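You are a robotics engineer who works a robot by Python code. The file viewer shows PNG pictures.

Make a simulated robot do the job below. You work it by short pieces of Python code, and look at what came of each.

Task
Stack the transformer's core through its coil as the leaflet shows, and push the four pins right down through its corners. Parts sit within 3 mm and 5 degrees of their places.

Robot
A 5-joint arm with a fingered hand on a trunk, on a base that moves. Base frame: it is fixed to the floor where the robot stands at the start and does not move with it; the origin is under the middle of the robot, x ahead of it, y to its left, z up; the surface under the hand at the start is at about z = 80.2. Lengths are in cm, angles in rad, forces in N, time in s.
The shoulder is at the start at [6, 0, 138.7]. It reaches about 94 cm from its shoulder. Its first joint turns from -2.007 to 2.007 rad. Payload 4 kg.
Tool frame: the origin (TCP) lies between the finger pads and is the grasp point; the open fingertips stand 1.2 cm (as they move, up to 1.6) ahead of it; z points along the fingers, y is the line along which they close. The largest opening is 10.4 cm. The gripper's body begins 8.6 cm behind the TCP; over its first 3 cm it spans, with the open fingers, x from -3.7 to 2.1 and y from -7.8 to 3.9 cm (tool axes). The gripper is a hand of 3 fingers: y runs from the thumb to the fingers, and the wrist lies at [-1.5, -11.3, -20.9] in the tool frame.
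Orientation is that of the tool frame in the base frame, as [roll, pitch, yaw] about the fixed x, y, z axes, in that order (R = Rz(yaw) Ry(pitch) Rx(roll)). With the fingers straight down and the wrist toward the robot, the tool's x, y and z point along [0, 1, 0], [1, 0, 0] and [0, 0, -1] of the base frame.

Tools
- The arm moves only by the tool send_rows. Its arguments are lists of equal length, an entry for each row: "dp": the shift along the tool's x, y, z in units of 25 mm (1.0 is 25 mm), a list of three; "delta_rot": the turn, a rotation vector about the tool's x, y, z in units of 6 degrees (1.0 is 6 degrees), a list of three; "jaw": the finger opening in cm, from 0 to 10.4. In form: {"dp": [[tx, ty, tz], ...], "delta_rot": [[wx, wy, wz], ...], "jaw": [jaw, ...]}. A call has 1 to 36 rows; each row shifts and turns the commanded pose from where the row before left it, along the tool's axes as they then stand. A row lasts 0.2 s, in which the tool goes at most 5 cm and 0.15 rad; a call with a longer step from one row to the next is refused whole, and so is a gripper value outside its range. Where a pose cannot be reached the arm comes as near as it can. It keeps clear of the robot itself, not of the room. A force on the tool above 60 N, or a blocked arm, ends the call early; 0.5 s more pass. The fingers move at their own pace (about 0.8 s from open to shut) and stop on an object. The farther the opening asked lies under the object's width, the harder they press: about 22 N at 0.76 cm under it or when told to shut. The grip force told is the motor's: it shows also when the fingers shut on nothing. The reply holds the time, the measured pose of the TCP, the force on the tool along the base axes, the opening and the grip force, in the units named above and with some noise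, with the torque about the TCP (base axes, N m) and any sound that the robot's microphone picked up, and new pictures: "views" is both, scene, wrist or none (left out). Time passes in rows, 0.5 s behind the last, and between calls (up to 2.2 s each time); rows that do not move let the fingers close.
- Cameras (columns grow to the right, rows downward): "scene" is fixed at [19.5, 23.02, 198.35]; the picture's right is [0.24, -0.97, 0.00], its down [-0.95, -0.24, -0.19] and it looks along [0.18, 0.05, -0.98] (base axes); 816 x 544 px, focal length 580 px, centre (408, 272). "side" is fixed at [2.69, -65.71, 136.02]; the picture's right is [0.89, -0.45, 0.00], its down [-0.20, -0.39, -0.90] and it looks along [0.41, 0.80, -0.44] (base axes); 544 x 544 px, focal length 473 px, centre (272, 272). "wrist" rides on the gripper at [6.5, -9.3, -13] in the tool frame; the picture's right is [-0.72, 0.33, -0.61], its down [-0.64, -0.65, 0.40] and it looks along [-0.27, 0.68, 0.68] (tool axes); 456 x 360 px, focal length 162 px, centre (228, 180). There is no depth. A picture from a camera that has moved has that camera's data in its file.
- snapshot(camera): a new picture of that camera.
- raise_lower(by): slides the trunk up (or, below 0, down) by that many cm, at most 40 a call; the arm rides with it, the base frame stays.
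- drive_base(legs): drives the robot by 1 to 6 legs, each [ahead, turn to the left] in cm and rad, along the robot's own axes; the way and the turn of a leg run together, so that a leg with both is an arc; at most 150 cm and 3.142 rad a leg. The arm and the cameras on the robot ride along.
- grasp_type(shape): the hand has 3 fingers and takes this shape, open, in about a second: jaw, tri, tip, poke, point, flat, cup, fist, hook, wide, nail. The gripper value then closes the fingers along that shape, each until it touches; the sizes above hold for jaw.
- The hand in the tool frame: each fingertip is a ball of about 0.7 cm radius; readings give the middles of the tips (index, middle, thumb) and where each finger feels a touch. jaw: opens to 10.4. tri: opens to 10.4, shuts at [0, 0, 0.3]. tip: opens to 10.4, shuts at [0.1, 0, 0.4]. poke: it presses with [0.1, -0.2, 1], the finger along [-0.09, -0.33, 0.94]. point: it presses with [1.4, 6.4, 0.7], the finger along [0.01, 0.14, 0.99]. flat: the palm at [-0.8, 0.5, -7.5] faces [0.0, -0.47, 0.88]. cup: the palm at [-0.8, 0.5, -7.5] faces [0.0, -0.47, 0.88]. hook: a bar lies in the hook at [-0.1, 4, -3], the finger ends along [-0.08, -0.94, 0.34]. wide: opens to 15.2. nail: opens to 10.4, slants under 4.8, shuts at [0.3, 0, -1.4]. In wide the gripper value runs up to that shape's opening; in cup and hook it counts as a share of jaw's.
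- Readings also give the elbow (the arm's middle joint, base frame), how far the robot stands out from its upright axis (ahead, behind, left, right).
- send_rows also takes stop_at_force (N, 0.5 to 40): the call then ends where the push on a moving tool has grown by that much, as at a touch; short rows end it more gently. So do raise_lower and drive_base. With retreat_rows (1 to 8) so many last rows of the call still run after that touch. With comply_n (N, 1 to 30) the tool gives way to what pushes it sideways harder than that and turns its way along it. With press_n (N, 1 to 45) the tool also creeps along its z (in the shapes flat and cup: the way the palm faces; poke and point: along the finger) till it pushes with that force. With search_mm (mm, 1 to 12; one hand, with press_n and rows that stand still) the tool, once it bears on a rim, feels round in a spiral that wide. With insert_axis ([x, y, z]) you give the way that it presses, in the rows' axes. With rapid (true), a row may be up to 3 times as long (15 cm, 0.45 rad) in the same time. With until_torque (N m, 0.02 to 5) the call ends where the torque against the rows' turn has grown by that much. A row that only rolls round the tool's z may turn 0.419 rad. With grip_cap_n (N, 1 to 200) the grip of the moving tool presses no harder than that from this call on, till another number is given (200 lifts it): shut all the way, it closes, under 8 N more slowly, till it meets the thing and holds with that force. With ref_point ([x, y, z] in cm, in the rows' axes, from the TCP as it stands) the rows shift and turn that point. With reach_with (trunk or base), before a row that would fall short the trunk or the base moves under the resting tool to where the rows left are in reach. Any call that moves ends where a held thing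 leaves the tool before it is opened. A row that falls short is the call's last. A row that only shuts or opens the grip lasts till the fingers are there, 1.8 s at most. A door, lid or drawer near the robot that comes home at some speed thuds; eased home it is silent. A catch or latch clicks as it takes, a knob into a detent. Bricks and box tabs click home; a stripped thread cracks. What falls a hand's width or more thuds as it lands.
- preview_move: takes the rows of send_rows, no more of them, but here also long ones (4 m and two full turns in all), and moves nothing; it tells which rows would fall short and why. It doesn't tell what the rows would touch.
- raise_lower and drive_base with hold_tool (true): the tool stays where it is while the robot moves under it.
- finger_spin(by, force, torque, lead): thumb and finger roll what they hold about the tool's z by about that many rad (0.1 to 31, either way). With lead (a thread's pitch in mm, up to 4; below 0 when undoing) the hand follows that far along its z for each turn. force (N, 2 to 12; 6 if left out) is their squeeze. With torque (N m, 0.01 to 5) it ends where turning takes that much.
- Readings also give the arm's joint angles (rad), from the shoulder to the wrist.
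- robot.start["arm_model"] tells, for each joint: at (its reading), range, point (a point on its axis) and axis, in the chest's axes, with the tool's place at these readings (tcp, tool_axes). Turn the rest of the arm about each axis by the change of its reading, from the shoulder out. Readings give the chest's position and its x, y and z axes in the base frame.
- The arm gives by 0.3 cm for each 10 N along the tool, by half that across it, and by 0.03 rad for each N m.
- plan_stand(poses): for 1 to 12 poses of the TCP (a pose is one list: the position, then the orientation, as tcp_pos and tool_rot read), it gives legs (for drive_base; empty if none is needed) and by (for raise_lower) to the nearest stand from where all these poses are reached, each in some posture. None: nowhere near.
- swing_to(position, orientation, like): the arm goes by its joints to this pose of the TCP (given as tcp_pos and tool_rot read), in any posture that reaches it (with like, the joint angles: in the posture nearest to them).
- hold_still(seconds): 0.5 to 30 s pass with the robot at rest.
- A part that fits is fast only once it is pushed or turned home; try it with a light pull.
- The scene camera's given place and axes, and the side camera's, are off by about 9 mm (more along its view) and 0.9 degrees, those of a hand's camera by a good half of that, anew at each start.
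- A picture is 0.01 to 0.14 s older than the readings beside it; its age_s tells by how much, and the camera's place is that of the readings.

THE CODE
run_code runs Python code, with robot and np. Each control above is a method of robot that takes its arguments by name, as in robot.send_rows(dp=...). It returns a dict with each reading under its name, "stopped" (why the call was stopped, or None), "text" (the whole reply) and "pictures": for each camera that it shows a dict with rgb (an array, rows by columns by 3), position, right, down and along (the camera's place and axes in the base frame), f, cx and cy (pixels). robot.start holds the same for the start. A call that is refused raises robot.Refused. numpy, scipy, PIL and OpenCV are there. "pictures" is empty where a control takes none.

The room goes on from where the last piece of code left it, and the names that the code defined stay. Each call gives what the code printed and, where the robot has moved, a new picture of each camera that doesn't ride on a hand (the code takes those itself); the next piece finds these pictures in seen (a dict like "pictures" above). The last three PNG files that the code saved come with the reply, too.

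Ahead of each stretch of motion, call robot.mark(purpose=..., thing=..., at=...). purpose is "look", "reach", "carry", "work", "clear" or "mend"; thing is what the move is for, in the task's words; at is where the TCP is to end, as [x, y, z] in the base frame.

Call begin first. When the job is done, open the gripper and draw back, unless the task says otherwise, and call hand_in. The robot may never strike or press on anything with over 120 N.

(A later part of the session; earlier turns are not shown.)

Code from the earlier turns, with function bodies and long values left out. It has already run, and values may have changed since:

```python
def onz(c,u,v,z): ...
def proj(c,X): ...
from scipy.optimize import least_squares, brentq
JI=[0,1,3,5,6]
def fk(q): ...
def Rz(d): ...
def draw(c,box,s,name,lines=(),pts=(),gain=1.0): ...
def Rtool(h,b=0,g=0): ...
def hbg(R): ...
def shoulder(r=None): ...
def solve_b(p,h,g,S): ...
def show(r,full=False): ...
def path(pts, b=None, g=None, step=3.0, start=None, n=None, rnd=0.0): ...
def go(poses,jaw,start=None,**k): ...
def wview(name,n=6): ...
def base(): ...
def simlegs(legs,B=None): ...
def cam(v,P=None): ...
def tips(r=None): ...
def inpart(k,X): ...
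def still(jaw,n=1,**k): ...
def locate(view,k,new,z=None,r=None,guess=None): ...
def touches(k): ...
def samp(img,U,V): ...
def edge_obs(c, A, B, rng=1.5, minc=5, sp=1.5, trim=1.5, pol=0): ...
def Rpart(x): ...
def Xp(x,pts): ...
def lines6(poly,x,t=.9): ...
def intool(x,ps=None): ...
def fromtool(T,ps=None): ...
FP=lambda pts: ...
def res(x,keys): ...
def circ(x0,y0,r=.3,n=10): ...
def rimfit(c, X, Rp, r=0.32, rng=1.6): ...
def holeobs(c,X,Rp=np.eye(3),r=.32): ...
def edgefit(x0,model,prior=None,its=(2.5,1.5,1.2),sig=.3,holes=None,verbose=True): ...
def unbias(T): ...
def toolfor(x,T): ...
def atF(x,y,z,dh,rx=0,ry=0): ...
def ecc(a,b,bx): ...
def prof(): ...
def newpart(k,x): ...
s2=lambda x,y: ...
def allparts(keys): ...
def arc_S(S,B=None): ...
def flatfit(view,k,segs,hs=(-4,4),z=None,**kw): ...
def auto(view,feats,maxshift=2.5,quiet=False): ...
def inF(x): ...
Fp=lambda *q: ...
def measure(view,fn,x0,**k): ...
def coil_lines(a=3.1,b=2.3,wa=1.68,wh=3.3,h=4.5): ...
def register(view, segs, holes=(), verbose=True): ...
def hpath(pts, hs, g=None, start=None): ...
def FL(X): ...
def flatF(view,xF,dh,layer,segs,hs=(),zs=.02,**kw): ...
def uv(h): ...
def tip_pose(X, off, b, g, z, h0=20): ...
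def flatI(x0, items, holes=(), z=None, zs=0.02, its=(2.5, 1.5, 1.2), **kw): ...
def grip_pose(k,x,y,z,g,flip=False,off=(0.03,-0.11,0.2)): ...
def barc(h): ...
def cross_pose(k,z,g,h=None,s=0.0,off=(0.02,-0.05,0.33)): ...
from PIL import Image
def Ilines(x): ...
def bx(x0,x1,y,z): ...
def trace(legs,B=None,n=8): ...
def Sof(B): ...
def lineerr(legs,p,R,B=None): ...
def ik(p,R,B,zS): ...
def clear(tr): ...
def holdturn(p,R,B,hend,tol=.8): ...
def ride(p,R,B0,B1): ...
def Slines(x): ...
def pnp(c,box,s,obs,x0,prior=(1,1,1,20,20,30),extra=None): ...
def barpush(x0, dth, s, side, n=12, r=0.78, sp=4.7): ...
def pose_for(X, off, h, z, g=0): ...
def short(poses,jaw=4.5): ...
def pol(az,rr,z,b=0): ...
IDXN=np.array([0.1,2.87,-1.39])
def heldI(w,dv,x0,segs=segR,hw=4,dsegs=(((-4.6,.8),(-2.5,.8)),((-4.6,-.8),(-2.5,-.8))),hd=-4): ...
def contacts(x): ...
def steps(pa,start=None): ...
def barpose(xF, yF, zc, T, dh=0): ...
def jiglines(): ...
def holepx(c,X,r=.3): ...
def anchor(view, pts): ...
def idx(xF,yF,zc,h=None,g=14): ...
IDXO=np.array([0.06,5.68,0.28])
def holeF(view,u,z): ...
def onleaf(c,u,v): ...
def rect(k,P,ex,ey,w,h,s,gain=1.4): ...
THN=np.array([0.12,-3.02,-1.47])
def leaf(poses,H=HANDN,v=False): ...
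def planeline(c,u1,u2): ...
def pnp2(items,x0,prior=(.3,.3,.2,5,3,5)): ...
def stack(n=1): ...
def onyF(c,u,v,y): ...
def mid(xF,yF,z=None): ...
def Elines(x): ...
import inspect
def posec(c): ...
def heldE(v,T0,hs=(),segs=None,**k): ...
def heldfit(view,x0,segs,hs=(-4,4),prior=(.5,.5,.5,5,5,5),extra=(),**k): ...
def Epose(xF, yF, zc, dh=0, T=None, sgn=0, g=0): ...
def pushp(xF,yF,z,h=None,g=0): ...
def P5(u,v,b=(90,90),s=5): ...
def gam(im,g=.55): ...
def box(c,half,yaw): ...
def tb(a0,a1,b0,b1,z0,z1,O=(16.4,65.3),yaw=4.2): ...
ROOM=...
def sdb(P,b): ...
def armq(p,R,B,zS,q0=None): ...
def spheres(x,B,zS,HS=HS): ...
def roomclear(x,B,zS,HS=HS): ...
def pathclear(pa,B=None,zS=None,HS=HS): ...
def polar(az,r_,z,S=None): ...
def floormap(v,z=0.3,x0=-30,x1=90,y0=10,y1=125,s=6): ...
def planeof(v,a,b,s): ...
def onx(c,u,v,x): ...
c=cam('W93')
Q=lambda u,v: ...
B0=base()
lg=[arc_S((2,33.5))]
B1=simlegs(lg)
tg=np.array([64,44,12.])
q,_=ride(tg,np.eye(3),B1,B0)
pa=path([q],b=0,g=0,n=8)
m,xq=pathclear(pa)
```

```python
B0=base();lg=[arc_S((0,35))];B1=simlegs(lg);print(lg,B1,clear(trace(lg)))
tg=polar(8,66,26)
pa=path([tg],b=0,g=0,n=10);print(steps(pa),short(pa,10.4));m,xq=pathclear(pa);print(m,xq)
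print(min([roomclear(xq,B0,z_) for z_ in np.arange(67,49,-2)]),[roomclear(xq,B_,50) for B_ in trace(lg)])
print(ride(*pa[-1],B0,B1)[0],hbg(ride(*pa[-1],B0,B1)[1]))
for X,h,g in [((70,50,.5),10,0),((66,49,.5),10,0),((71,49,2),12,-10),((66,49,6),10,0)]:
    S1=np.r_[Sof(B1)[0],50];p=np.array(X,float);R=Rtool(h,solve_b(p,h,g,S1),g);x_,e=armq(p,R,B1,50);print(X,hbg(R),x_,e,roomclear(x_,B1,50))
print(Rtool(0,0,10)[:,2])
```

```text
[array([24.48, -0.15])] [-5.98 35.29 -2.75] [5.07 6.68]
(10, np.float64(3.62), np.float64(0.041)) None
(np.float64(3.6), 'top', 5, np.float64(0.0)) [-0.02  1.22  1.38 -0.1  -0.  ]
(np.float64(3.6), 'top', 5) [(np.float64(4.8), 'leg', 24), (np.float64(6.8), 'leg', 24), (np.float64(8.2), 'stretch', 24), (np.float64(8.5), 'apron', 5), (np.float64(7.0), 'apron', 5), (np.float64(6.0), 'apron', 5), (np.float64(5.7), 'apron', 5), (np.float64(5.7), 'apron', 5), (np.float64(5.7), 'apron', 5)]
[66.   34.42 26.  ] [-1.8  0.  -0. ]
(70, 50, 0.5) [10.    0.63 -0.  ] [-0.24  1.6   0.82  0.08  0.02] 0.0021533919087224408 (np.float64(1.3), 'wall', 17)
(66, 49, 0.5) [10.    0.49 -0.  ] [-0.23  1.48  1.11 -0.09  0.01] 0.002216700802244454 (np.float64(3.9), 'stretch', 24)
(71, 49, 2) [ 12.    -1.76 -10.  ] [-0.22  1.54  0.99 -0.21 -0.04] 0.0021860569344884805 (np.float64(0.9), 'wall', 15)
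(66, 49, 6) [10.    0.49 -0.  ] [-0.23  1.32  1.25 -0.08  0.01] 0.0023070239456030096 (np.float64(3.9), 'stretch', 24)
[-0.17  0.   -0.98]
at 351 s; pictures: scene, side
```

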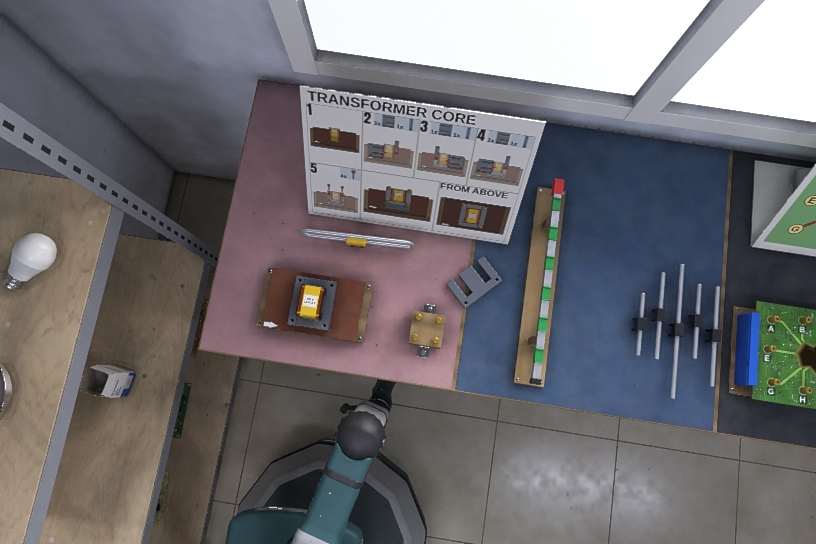

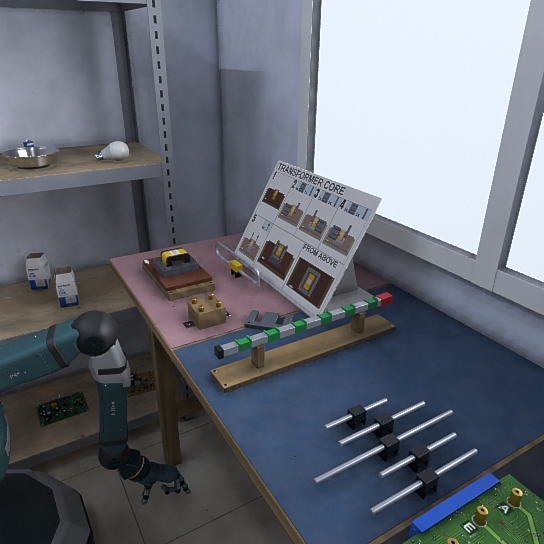

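```python
robot.mark(purpose='mend',thing='fallen I bar of the core',at=[66,34.4,9])
r=go(pa,10.4)
r=show(robot.raise_lower(by=-17))
xq=np.array(r['joint angles'])[JI];mc=min([roomclear(xq,B_,shoulder()[2]) for B_ in trace(lg)]);print(mc)
if mc[0]>3 and r['stopped'] is None:
    r=show(robot.drive_base(legs=[[float(lg[0][0]),float(lg[0][1])]]))
wview('W96',20);Image.fromarray(gam(draw(cam('W96'),(0,0,456,360),2.8,None,gain=1.2),.7)).save('w.png')
```

```text
stop: None | t 353.0 tcp [40.87, 44.39, 26.09] hbg [ 6.6   0.11 -0.09] F [-0.9, -0.3, -0.7] T [-0.01, -0.01, 0.02] open 9.32 grip 0.0
   q [-0.017, 1.216, 0.0, 1.381, 0.0, -0.101, 0.002] base [-30.35, 34.64, 0.099] S [-24.48  35.25  67.08] tips [[-0.03, 5.77, 0.17], [-0.91, -0.45, -4.61], [0.0, -6.01, 0.06]] {"joints allow a turn about the tool's z of": [0.0, 0.0]}
   err pos [-0.02 -0.03  0.09] rot(deg) [ 0.12 -0.08 -0.09] con 0.0013
stop: None | t 355.8 tcp [40.97, 44.4, 9.15] hbg [ 6.6   0.11 -0.21] F [-0.3, -0.7, -0.7] T [0.0, -0.03, 0.01] open 9.32 grip 0.0
   q [-0.016, 1.213, 0.0, 1.384, 0.0, -0.103, 0.002] base [-30.35, 34.64, 0.099] S [-24.43  35.27  50.02] tips [[-0.03, 5.77, 0.17], [-0.91, -0.45, -4.61], [0.0, -6.01, 0.06]] {}
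(np.float64(4.8), 'leg', 24)
stop: None | t 357.6 tcp [65.97, 34.45, 8.93] hbg [-1.99  0.06  0.03] F [0.2, 0.6, -0.9] T [0.03, -0.02, -0.02] open 9.32 grip 0.0
   q [-0.017, 1.216, 0.0, 1.382, 0.0, -0.105, 0.002] base [-5.89, 35.39, -0.057] S [ 0.05 34.95 50.09] tips [[-0.03, 5.77, 0.17], [-0.91, -0.45, -4.61], [0.0, -6.01, 0.06]] {}
at 358 s; pictures: scene, side, w.png
```

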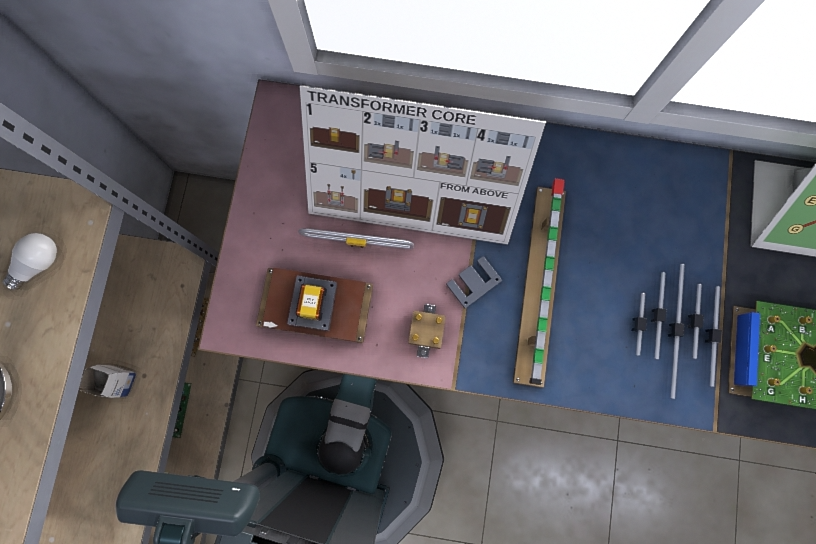

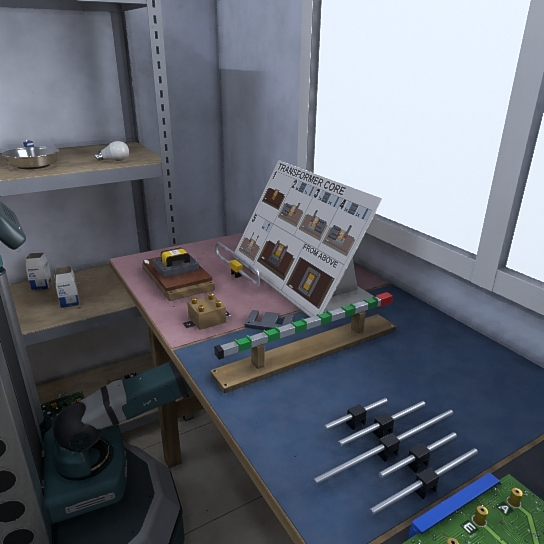

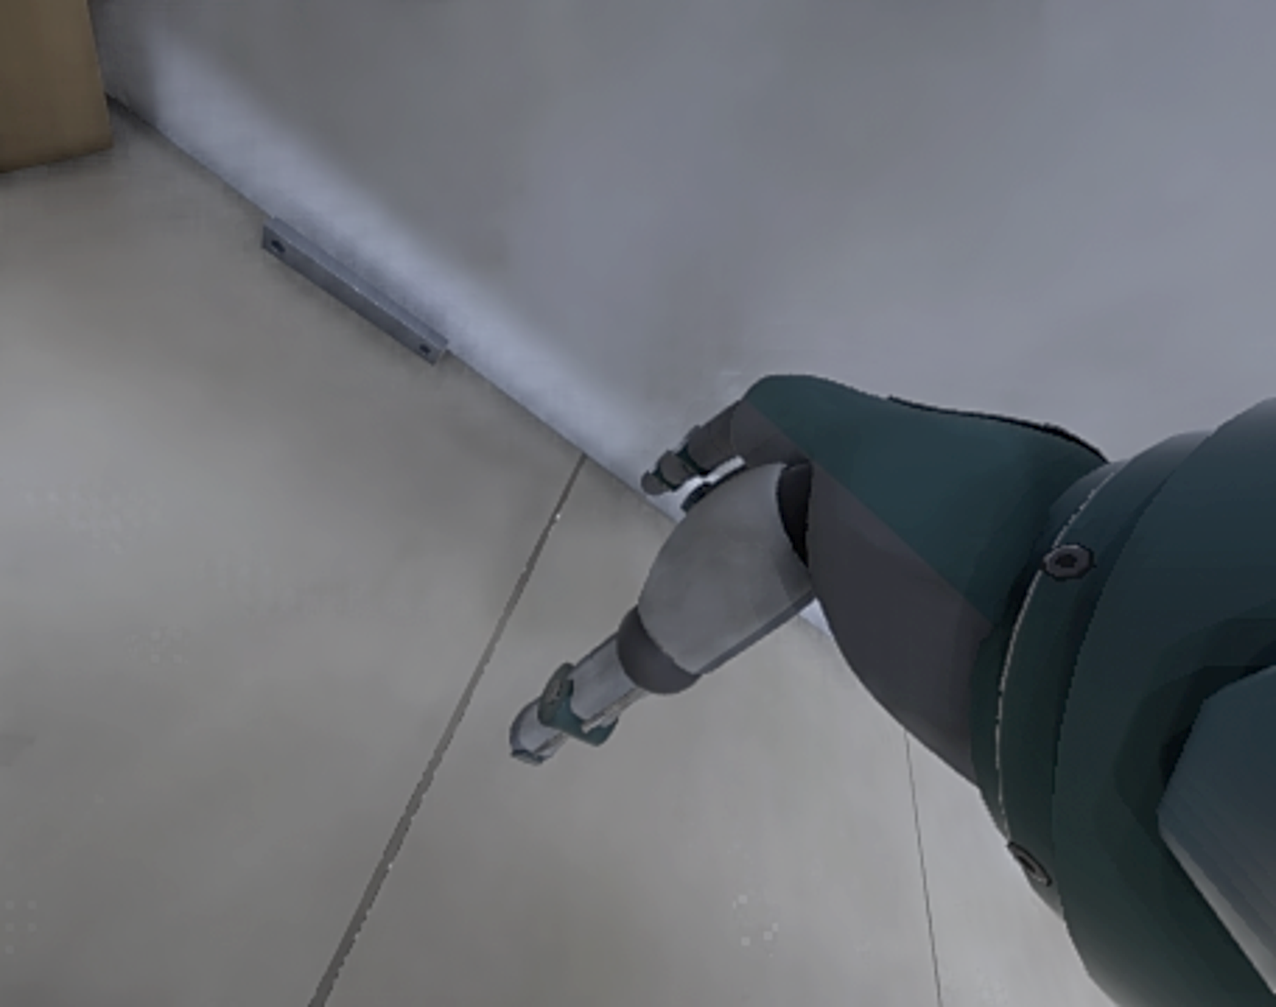

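```python
wview('W96',40);c=cam('W96')
Image.fromarray(gam(draw(c,(80,60,175,145),12,None,gain=1.6),.9)).save('w.png')
cs=cam('S93');print('head',[onz(cs,*q,z_).round(0) for z_ in (100,110) for q in [(118,495),(130,470),(258,490)]])
print('wall',[onz(c,u/2.8,v/2.8,0) for u,v in [(130,110),(240,196),(470,368),(585,455),(815,622)]],'leg',[onz(c,u/2.8,v/2.8,0) for u,v in [(112,148),(0,172)]])
```

```text
head [array([ -8.,  64., 100.]), array([ -4.,  63., 100.]), array([ -2.,  42., 100.]), array([ -5.,  60., 110.]), array([ -2.,  59., 110.]), array([ -0.,  40., 110.])]
wall [array([77.02, 63.93,  0.  ]), array([77.23, 58.71,  0.  ]), array([78.29, 45.06,  0.  ]), array([78.92, 35.92,  0.  ]), array([81.43,  9.93,  0.  ])] leg [array([74.48, 62.22,  0.  ]), array([70.02, 61.93,  0.  ])]
at 361 s; pictures: w.png
```

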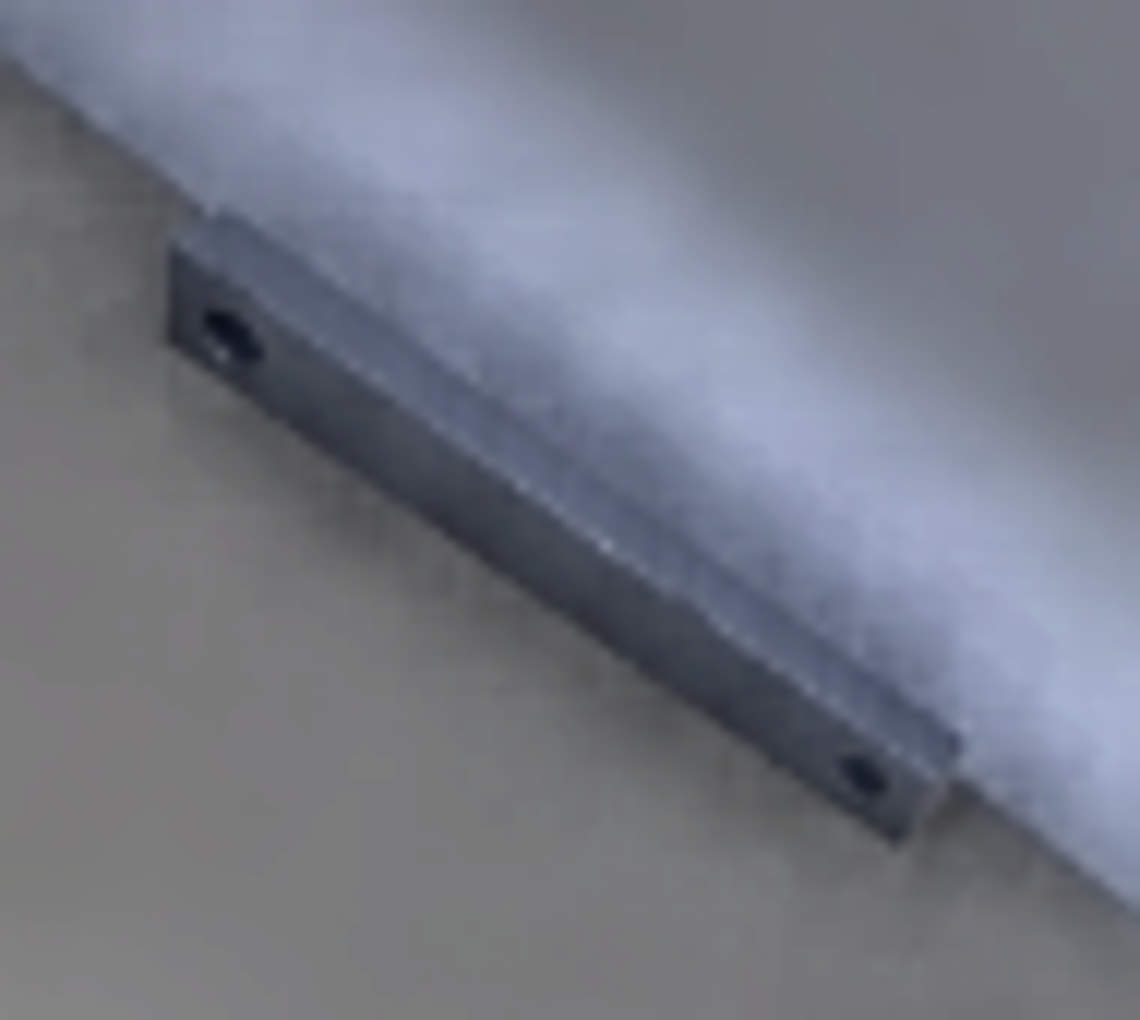

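```python
Q=lambda u,v:np.array([80+u/12,60+v/12]);c=cam('W96')
ob=[((4.8,0,0),Q(168,342)),((4.8,0,1.6),Q(170,245)),((-4.8,0,0),Q(900,848)),((-4.8,0,1.6),Q(925,778)),((-4.8,1,1.6),Q(965,742)),((4.8,1,1.6),Q(230,208)),((4,0,.8),Q(233,337)),((-4,0,.8),Q(865,776))]
def mdl(x,q): return np.r_[x[:2],x[3]]+Rz(x[2])@np.array([q[1],q[0],q[2]])
s=least_squares(lambda x:np.r_[np.concatenate([proj(c,mdl(x,q))[0]-u for q,u in ob]),x[3]/.3],[76.5,51,5,0]);xb=s.x;print(xb,s.fun.round(1))
W_=np.array([onz(c,*Q(*q),xb[3]) for q in [(0,62),(200,210),(965,785),(1138,915)]]);print(W_)
print('gap',[(Rz(xb[2]).T@(w_-np.r_[xb[:2],0]))[:2]-[1,0] for w_ in W_])
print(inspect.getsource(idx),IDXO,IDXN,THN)
```

```text
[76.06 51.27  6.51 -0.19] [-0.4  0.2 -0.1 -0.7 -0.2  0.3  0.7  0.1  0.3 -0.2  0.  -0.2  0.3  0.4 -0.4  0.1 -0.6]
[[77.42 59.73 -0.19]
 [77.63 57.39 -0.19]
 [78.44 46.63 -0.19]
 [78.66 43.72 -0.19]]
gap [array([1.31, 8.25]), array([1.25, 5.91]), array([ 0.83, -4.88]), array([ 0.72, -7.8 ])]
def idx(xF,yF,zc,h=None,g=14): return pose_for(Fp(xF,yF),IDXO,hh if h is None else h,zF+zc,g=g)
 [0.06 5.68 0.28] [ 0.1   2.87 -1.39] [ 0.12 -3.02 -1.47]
at 361 s; pictures: none, as the robot has not moved
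```

```python
ROOM['wall']=box(np.r_[78.05,51.3,100]+Rz(4.6)@[5,0,0],[5,200,100],4.6)
r=show(robot.grasp_type(shape='nail'))
def bpt(s_,d_,z_): return np.r_[xb[:2],0]+Rz(xb[2])@np.array([d_,s_,z_])
def ip(X,h=8,g=-4): return pose_for(X,IDXO,h,X[2],g=g)
p1,R1=ip(bpt(.3,.2,3.6));print(p1,hbg(R1))
robot.mark(purpose='mend',thing='fallen I bar of the core',at=p1.round(1).tolist())
pa=path([p1+[-1.2,-3,2],p1],b=hbg(R1)[1],g=-4,n=8,rnd=2);print(steps(pa),short(pa,10.4),hbg(pa[-1][1]),pathclear(pa[:-1]),pathclear(pa))
r=go(pa,10.4)
print(tips())
wview('W97',20);c=cam('W97')
BL=lambda x:[np.array([mdl(x,q) for q in [(4.8,0,0),(4.8,0,1.6),(4.8,1,1.6),(-4.8,1,1.6),(-4.8,0,1.6),(-4.8,0,0),(4.8,0,0)]]),np.array([mdl(x,q) for q in [(4.8,0,1.6),(-4.8,0,1.6)]]),W_]
Image.fromarray(draw(c,(150,100,300,240),8,None,lines=BL(xb),pts=list(tips()),gain=1.7)).save('w.png')
```

```text
stop: None | t 363.8 tcp [65.95, 34.44, 8.92] hbg [-1.99  0.06  0.03] F [0.0, 0.8, 0.4] T [0.02, -0.01, 0.03] open 9.32 grip 0.1
   q [-0.017, 1.216, 0.0, 1.384, 0.0, -0.105, 0.002] base [-5.91, 35.39, -0.057] S [ 0.03 34.96 50.09] tips [[-0.03, 5.77, 0.17], [-0.91, -0.45, -4.61], [0.0, -6.01, 0.06]] {}
[70.61 50.73  3.48] [ 8.    2.64 -4.  ]
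(8, np.float64(2.93), np.float64(0.033)) None [ 8.    2.64 -4.  ] ((np.float64(1.1), 'wall', 17, np.float64(0.0)), array([-0.23,  1.47,  1.01, -0.05,  0.07])) ((np.float64(0.6), 'wall', 17, np.float64(0.0)), array([-0.25,  1.51,  0.95, -0.03,  0.07]))
stop: None | t 366.1 tcp [70.67, 50.6, 3.47] hbg [ 7.73  2.76 -3.87] F [0.2, 0.1, 0.2] T [0.01, 0.02, 0.01] open 9.32 grip 0.0
   q [-0.243, 1.503, 0.0, 0.953, 0.0, -0.03, 0.072] base [-5.91, 35.39, -0.057] S [ 0.03 34.96 50.09] tips [[-0.03, 5.77, 0.17], [-0.91, -0.45, -4.61], [0.0, -6.01, 0.06]] {"joints allow a turn about the tool's z of": [0.0, 0.0]}
   err pos [ 0.06 -0.13 -0.01] rot(deg) [ 0.1   0.15 -0.26] con 0.0
[[76.39 51.35  3.69]
 [70.07 49.38  7.99]
 [64.73 49.8   3.  ]]
at 366 s; pictures: scene, side, w.png
```

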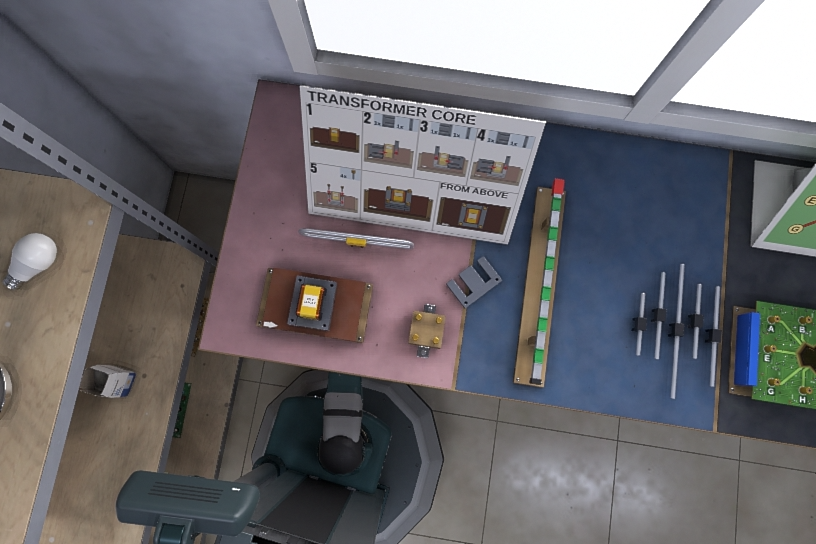

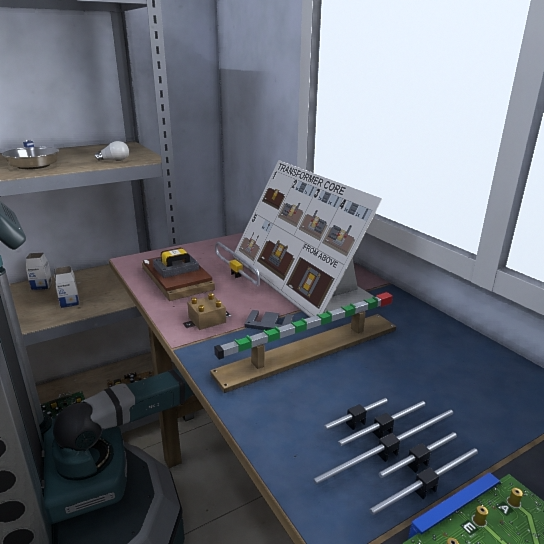

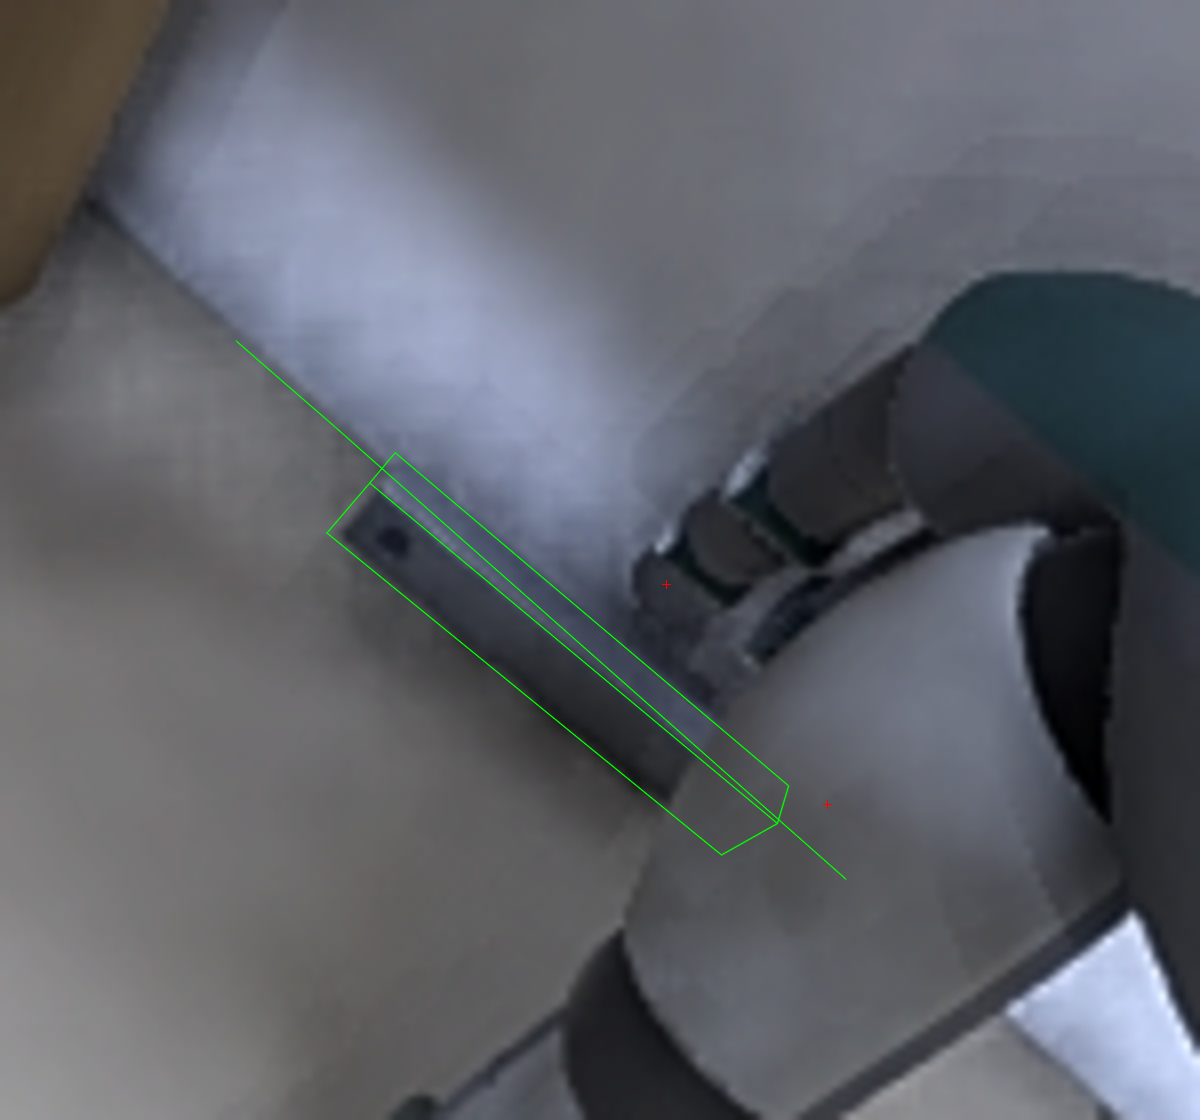

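```python
Q2=lambda u,v:np.array([150+u/8,100+v/8]);c2=cam('W97');c=cam('W96')
ob2=[((4.8,0,0),Q2(340,540)),((4.8,0,1.6),Q2(378,490)),((4,0,.8),Q2(393,541))]
s=least_squares(lambda x:np.r_[np.concatenate([proj(c,mdl(x,q))[0]-u for q,u in ob])/1.5,np.concatenate([proj(c2,mdl(x,q))[0]-u for q,u in ob2])*2,x[3]/.3],xb);print(s.x,s.fun.round(1));xb=s.x
print('wall',[(Rz(xb[2]).T@(onz(c2,*Q2(*q),xb[3])-np.r_[xb[:2],0]))[:2] for q in [(100,210),(240,340),(365,452)]])
pa=[ip(bpt(.1,d_,z_),g=g_) for d_,z_,g_ in [(.7,3.4,-4.7),(1.05,3.05,-5.3),(1.12,2.7,-5.5),(1.12,2.45,-5.5),(1.12,2.25,-5.5),(1.12,2.1,-5.5),(1.12,1.95,-5.5)]]
r=go(pa,10.4,stop_at_force=2)
inb=lambda X:(np.atleast_2d(X)-np.r_[xb[:2],0])@Rz(xb[2])
print(inb(tips()))
wview('W98',20);c=cam('W98')
Image.fromarray(draw(c,(150,100,300,240),8,None,lines=BL(xb)[:2],pts=list(tips()),gain=1.7)).save('w.png')
```

```text
[75.84 51.08  6.29  0.09] [-0.2  0.1  0.  -0.6  0.3  0.5  0.9  0.4  0.7  0.2  0.2 -0.2  0.4  0.2  0.1  0.4 -1.2 -0.5  0.3 -0.6  0.1  0.7  0.3]
wall [array([ 2.54, 11.54]), array([2.31, 8.34]), array([2.18, 5.39])]
stop: None | t 370.2 tcp [71.34, 50.38, 1.74] hbg [ 8.25  2.36 -5.87] F [-0.3, -0.5, 0.6] T [0.0, -0.03, -0.03] open 9.31 grip 0.0
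   q [-0.241, 1.574, 0.0, 0.873, 0.0, -0.054, 0.058] base [-5.91, 35.39, -0.057] S [ 0.03 34.96 50.09] tips [[-0.03, 5.77, 0.17], [-0.91, -0.45, -4.61], [0.0, -6.01, 0.06]] {'touch': [[-0.21, 5.89, 0.75], None, None], "joints allow a turn about the tool's z of": [0.0, 0.0]}
   err pos [ 0.01 -0.06  0.06] rot(deg) [-0.04 -0.38  0.24] con 0.0024
[[  1.21  -0.03   2.16]
 [ -5.42  -1.34   6.24]
 [-10.52  -0.41   1.07]]
at 371 s; pictures: scene, side, w.png
```

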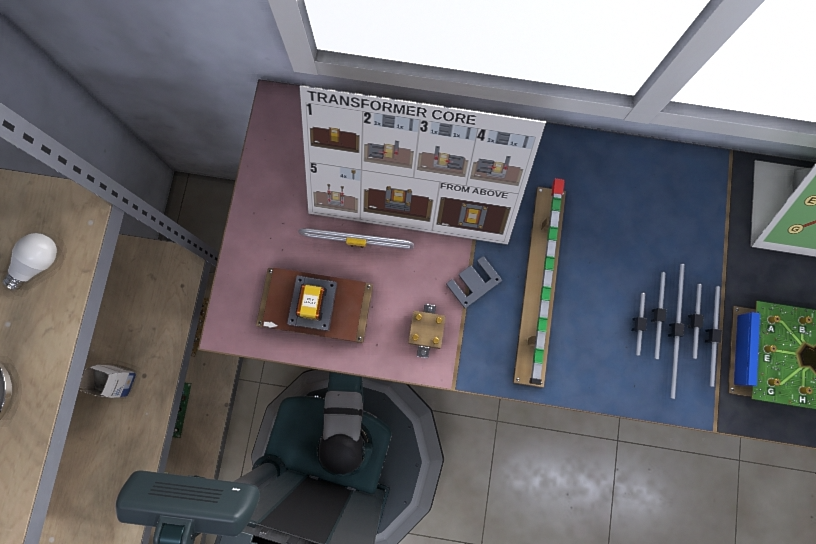

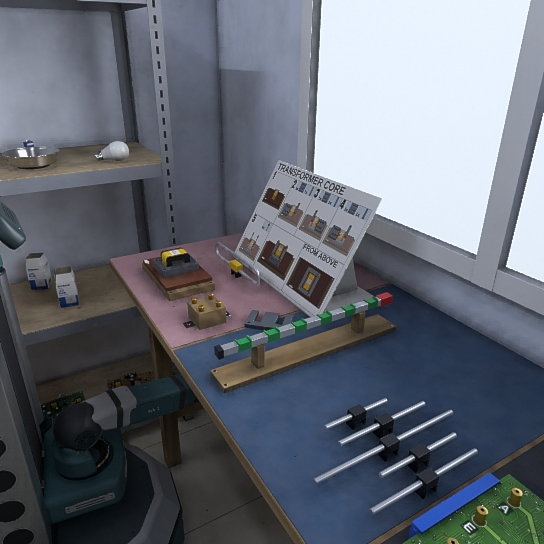

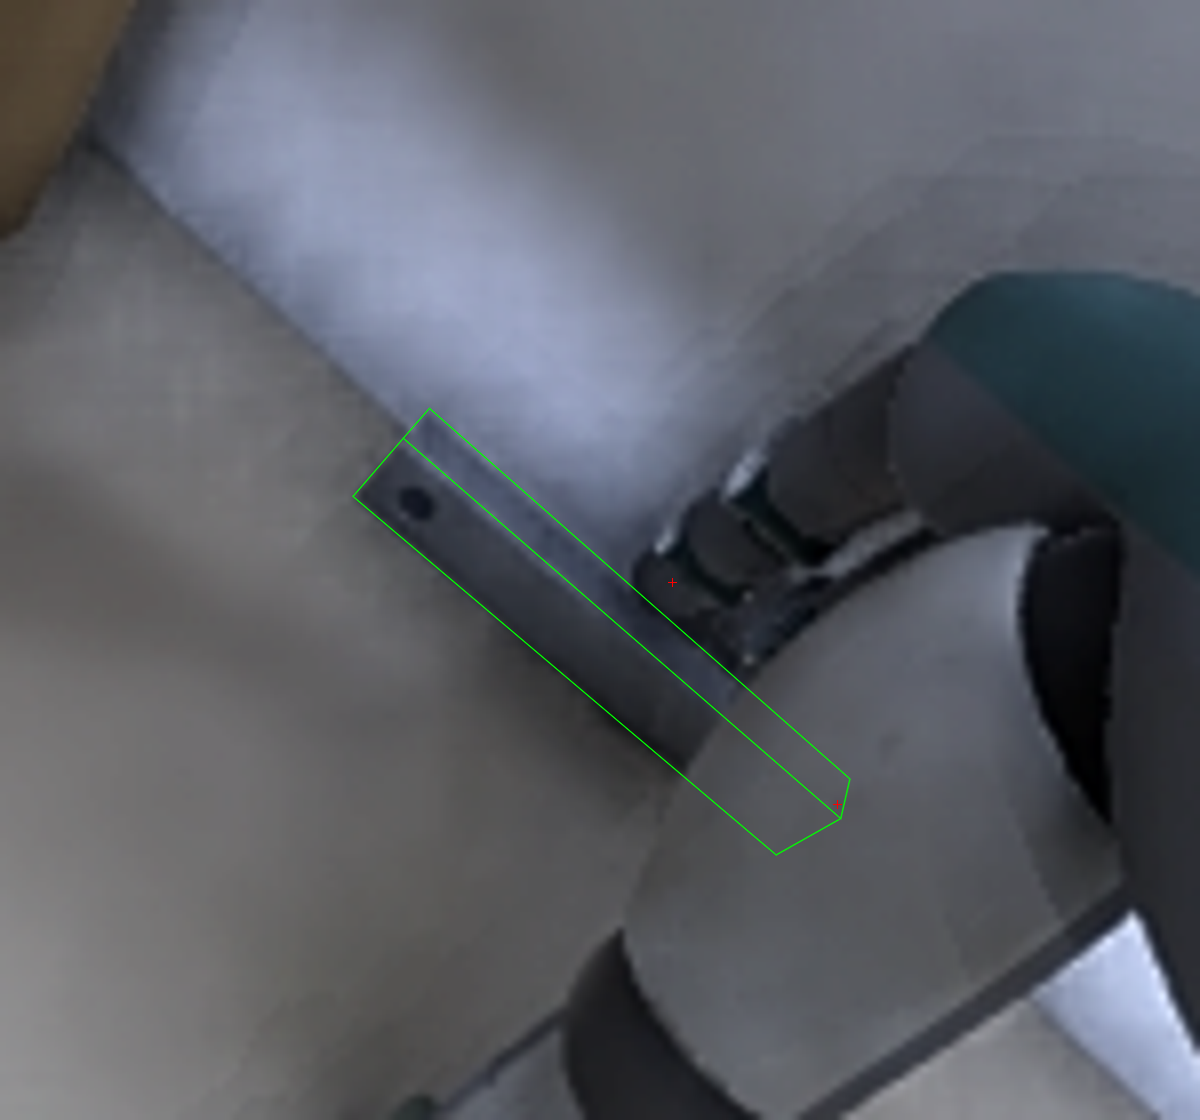

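```python
st=pa[-1]
pa=[ip(bpt(.1,d_,z_),g=-5.5) for d_,z_ in [(.95,1.88),(.65,1.9),(.3,1.97),(-.05,2.03),(-.4,2.05),(-.7,2.0)]]
r=go(pa,10.4,start=st,stop_at_force=10)
print(inb(tips()))
wview('W99',20);c=cam('W99')
Image.fromarray(draw(c,(150,100,300,240),8,None,lines=BL(xb)[:2],pts=list(tips()),gain=1.7)).save('w.png')
```

```text
stop: None | t 374.3 tcp [69.68, 50.34, 1.76] hbg [ 8.31  2.36 -5.87] F [-0.8, -0.4, 1.1] T [-0.02, -0.01, 0.01] open 9.08 grip 0.1
   q [-0.241, 1.517, 0.0, 1.007, 0.0, -0.133, 0.059] base [-5.92, 35.39, -0.057] S [ 0.03 34.96 50.08] tips [[-0.03, 5.58, 0.21], [-0.91, -0.45, -4.61], [0.0, -6.01, 0.06]] {"joints allow a turn about the tool's z of": [0.0, 0.0]}
   err pos [0.16 0.1  0.03] rot(deg) [-0.13 -0.4   0.29] con 0.0
[[ -0.63   0.11   2.12]
 [ -7.08  -1.19   6.26]
 [-12.17  -0.27   1.09]]
at 375 s; pictures: scene, side, w.png
```

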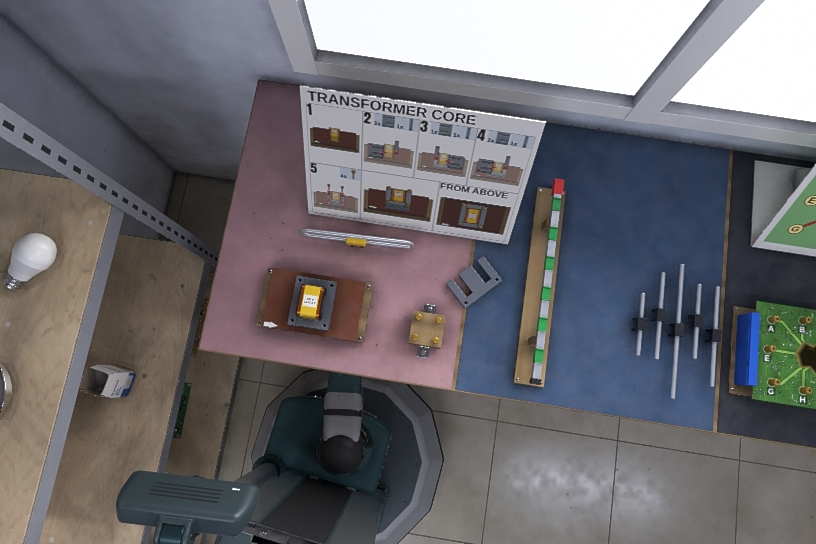

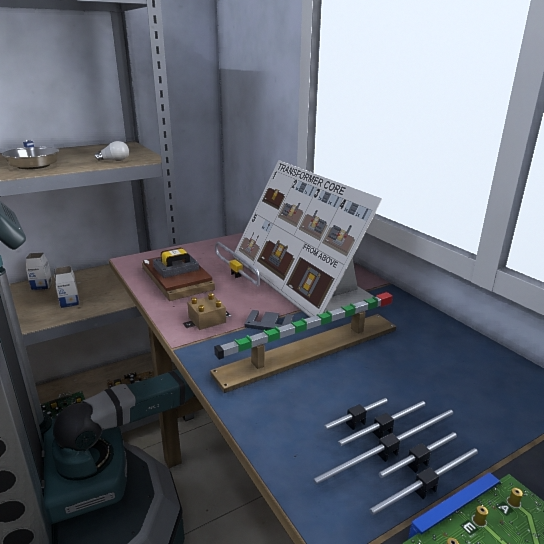

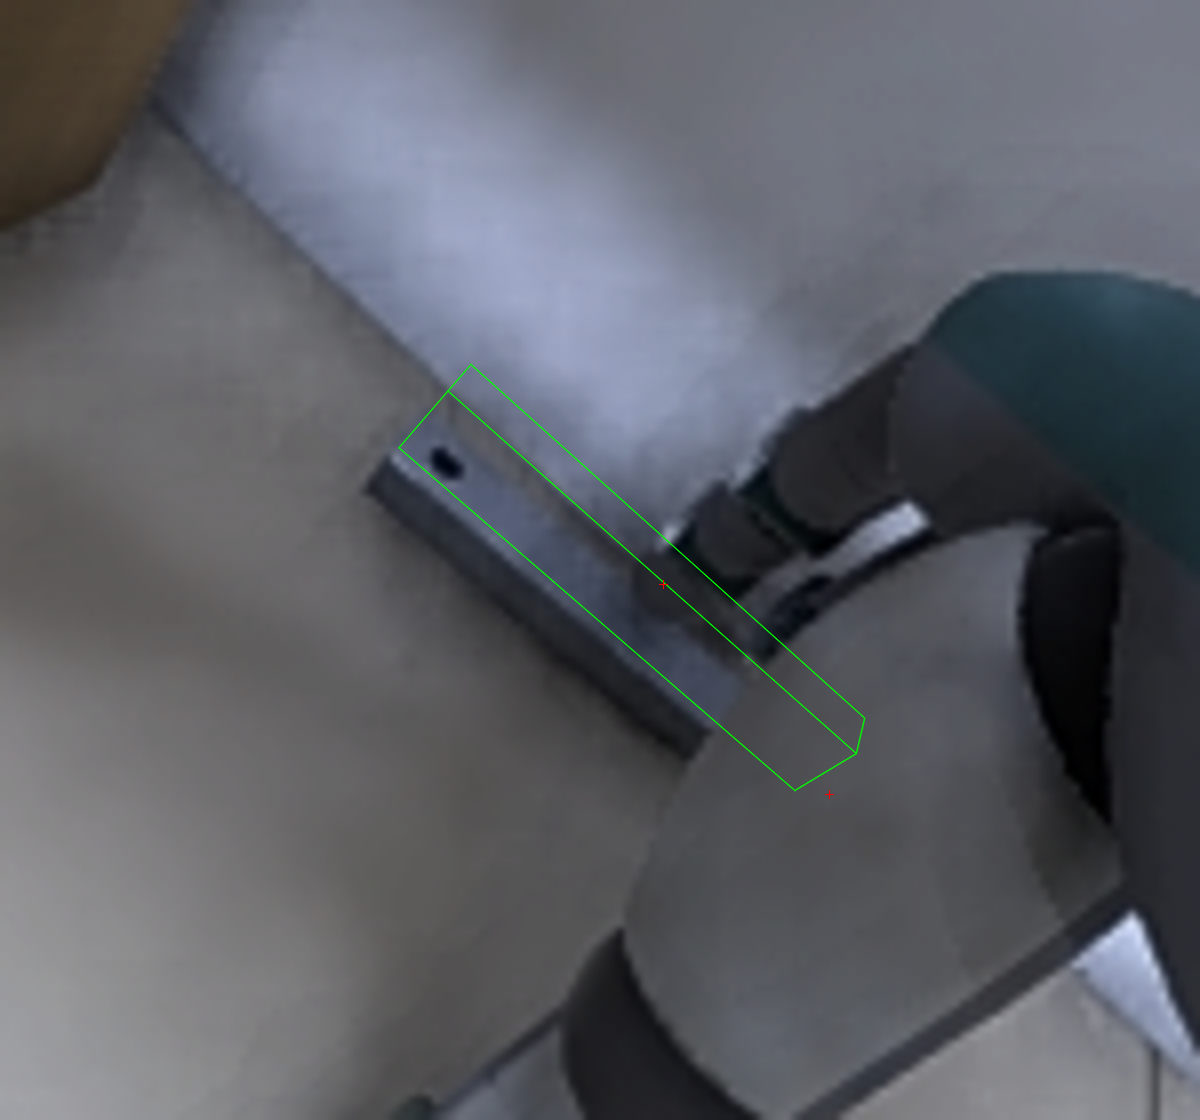

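```python
c=cam('W99')
hl=onz(c,*holeobs(c,onz(c,*Q2(447,463),1.09)),1.09);print(inb(hl))
e=[inb(onz(c,*Q2(*q),0.09))[0] for q in [(364,487),(690,762)]];print(e,np.degrees(np.arctan2(-(e[0]-e[1])[0],(e[0]-e[1])[1])))
e=[inb(onz(c,*Q2(*q),1.09))[0] for q in [(392,455),(708,732),(435,413),(610,572)]];print(e)
```

```text
[[-0.74  4.06  1.09]]
[array([-1.35,  4.81,  0.09]), array([-1.3 , -2.53,  0.09])] 0.34394968065408493
[array([-1.45,  4.81,  1.09]), array([-1.54, -2.15,  1.09]), array([0.1 , 4.73, 1.09]), array([-0.01,  0.72,  1.09])]
at 375 s; pictures: none, as the robot has not moved
```

```python
pa=[ip(bpt(0.03,d_,z_),h=7.5,g=g_) for d_,z_,g_ in [(0.2,2.25,-4.5),(.85,2.05,-3.2),(1.05,1.6,-2),(1.05,1.15,-.8),(1.0,.88,0),(.6,.85,0),(-.1,.85,0),(-.9,.85,0),(-1.7,.85,0),(-2.3,.85,0)]]
print(steps(pa))
r=go(pa,10.4,stop_at_force=5)
print(inb(tips()))
wview('W100',20);c=cam('W100')
Image.fromarray(draw(c,(150,100,300,240),8,None,pts=list(tips()),gain=1.7)).save('w.png')
```

```text
(10, np.float64(0.8), np.float64(0.029))
stop: None | t 379.8 tcp [67.84, 49.96, 1.21] hbg [7.69 2.64 0.03] F [1.2, 0.6, 0.0] T [0.02, -0.04, 0.04] open 8.92 grip 0.1
   q [-0.243, 1.504, 0.0, 1.007, 0.0, -0.017, 0.075] base [-5.91, 35.39, -0.057] S [ 0.03 34.96 50.09] tips [[0.08, 5.21, 0.33], [-0.91, -0.45, -4.61], [0.0, -6.01, 0.06]] {'touch': [[0.22, 4.66, 0.27], None, None], "joints allow a turn about the tool's z of": [0.0, 0.0]}
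   err pos [-0.09 -0.09  0.08] rot(deg) [-0.06  0.03  0.19] con 0.0022
[[ -2.87  -0.02   0.88]
 [ -8.49  -1.37   5.77]
 [-14.08  -0.38   1.15]]
at 380 s; pictures: scene, side, w.png
```

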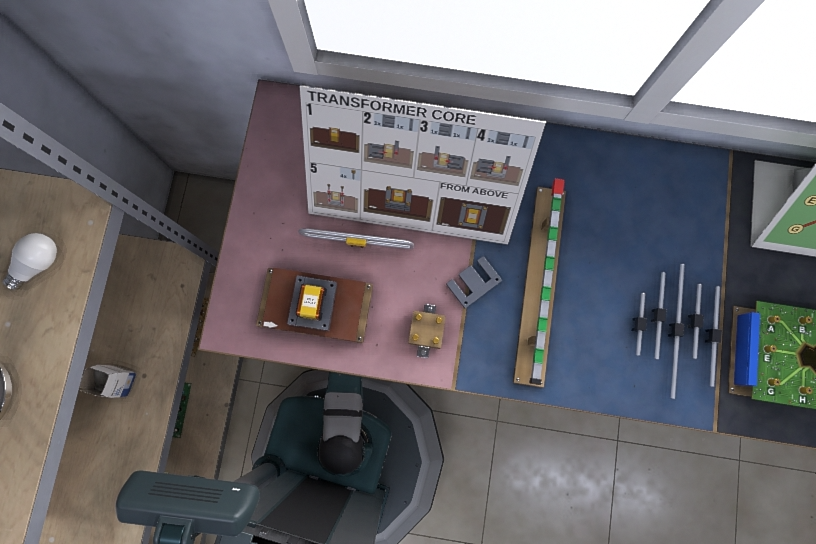

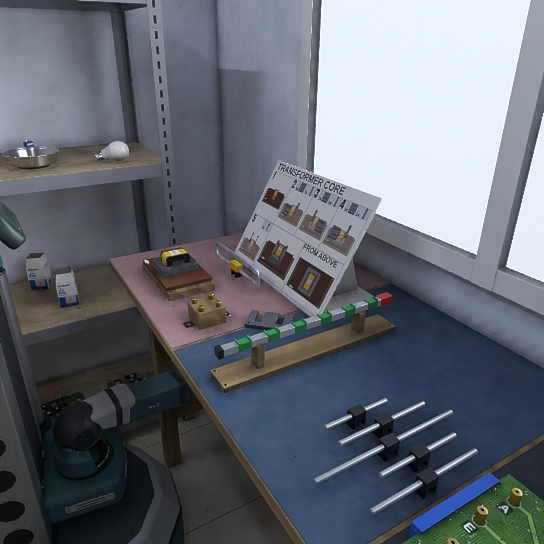

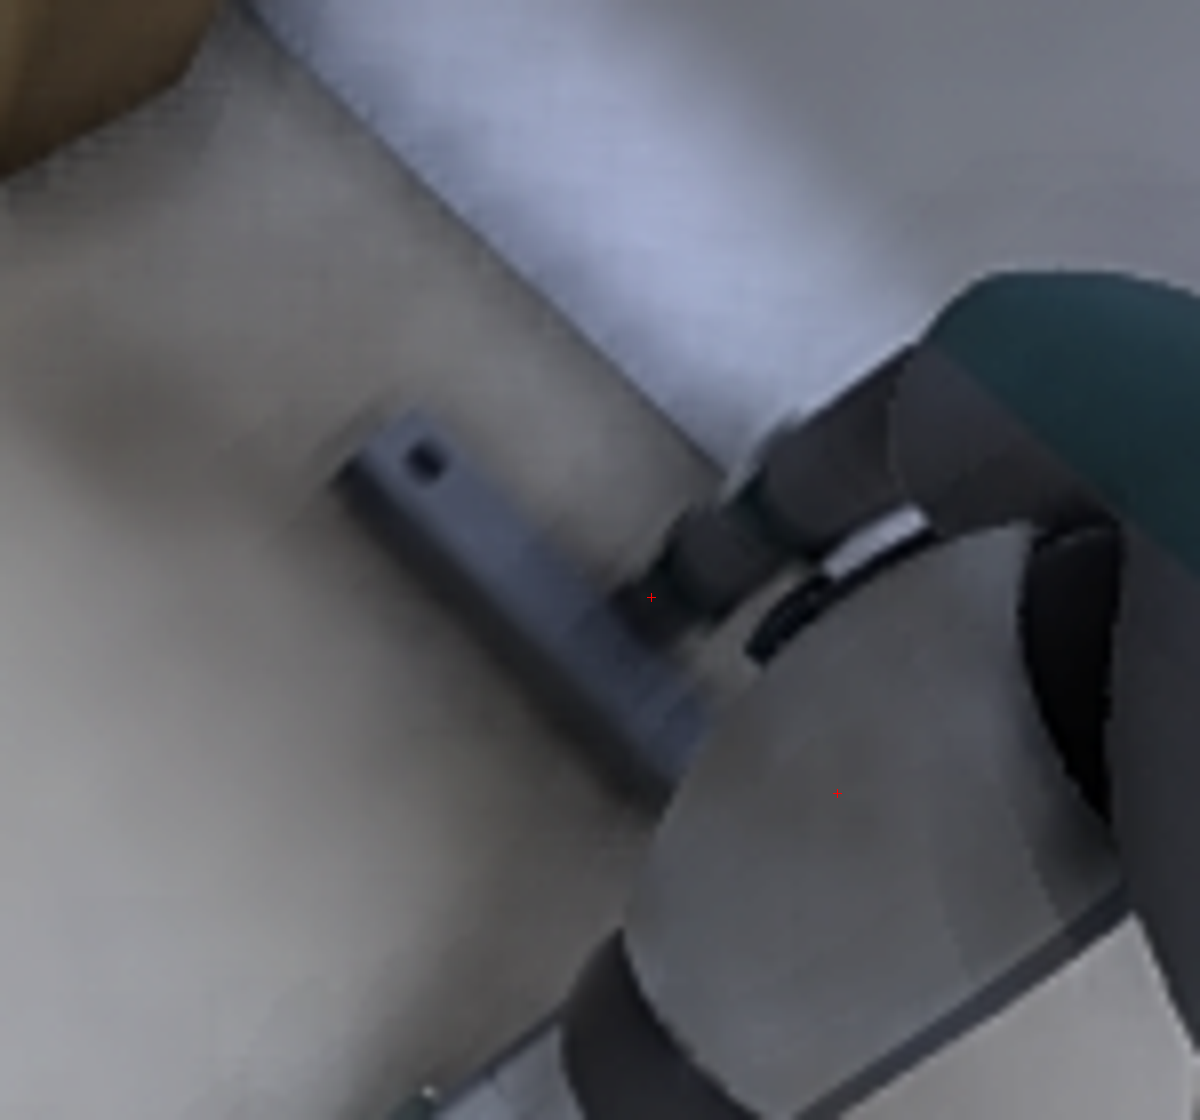

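```python
def floorbar(v,hole,e1,e2,zf=.09,Q=Q2):
    c=cam(v);hl=onz(c,*holeobs(c,onz(c,*Q(*hole),zf+1)),zf+1);a=onz(c,*Q(*e1),zf+1);b=onz(c,*Q(*e2),zf+1);u=(a-b)/np.linalg.norm(a-b)
    x0=np.r_[hl-4*u,np.degrees(np.arctan2(u[1],u[0])),0,0]
    m=lambda x:[(c,*Xp(x,[p_,q_])) for p_,q_ in [((4.6,.8,0),(-1.5,.8,0)),((4.6,-.8,0),(1.3,-.8,0)),((4.8,-.8,0),(4.8,.8,0))]]
    x=edgefit(x0,m,np.array([.5,.5,.05,5,.05,.05]),holes=lambda x:[(c,Xp(x,(4,0,0))[0])],its=(1.5,1.2));return x
xf_=floorbar('W100',(426,460),(355,455),(678,780));print(inb(xf_[:3]),xf_[3]-90)
Image.fromarray(draw(cam('W100'),(150,100,300,240),8,None,lines=Ilines(xf_),gain=1.7)).save('w.png')
```

```text
fit [71.033, 50.757, 1.093, 87.668, -0.001, -0.001] +- [0.06 0.02 0.05 0.74 0.05 0.05]
 seg res [-0.01, None, -0.04] [array([-0.13,  0.76])]
[[-4.81  0.2   1.09]] -2.3322731797139653
at 380 s; pictures: w.png
```

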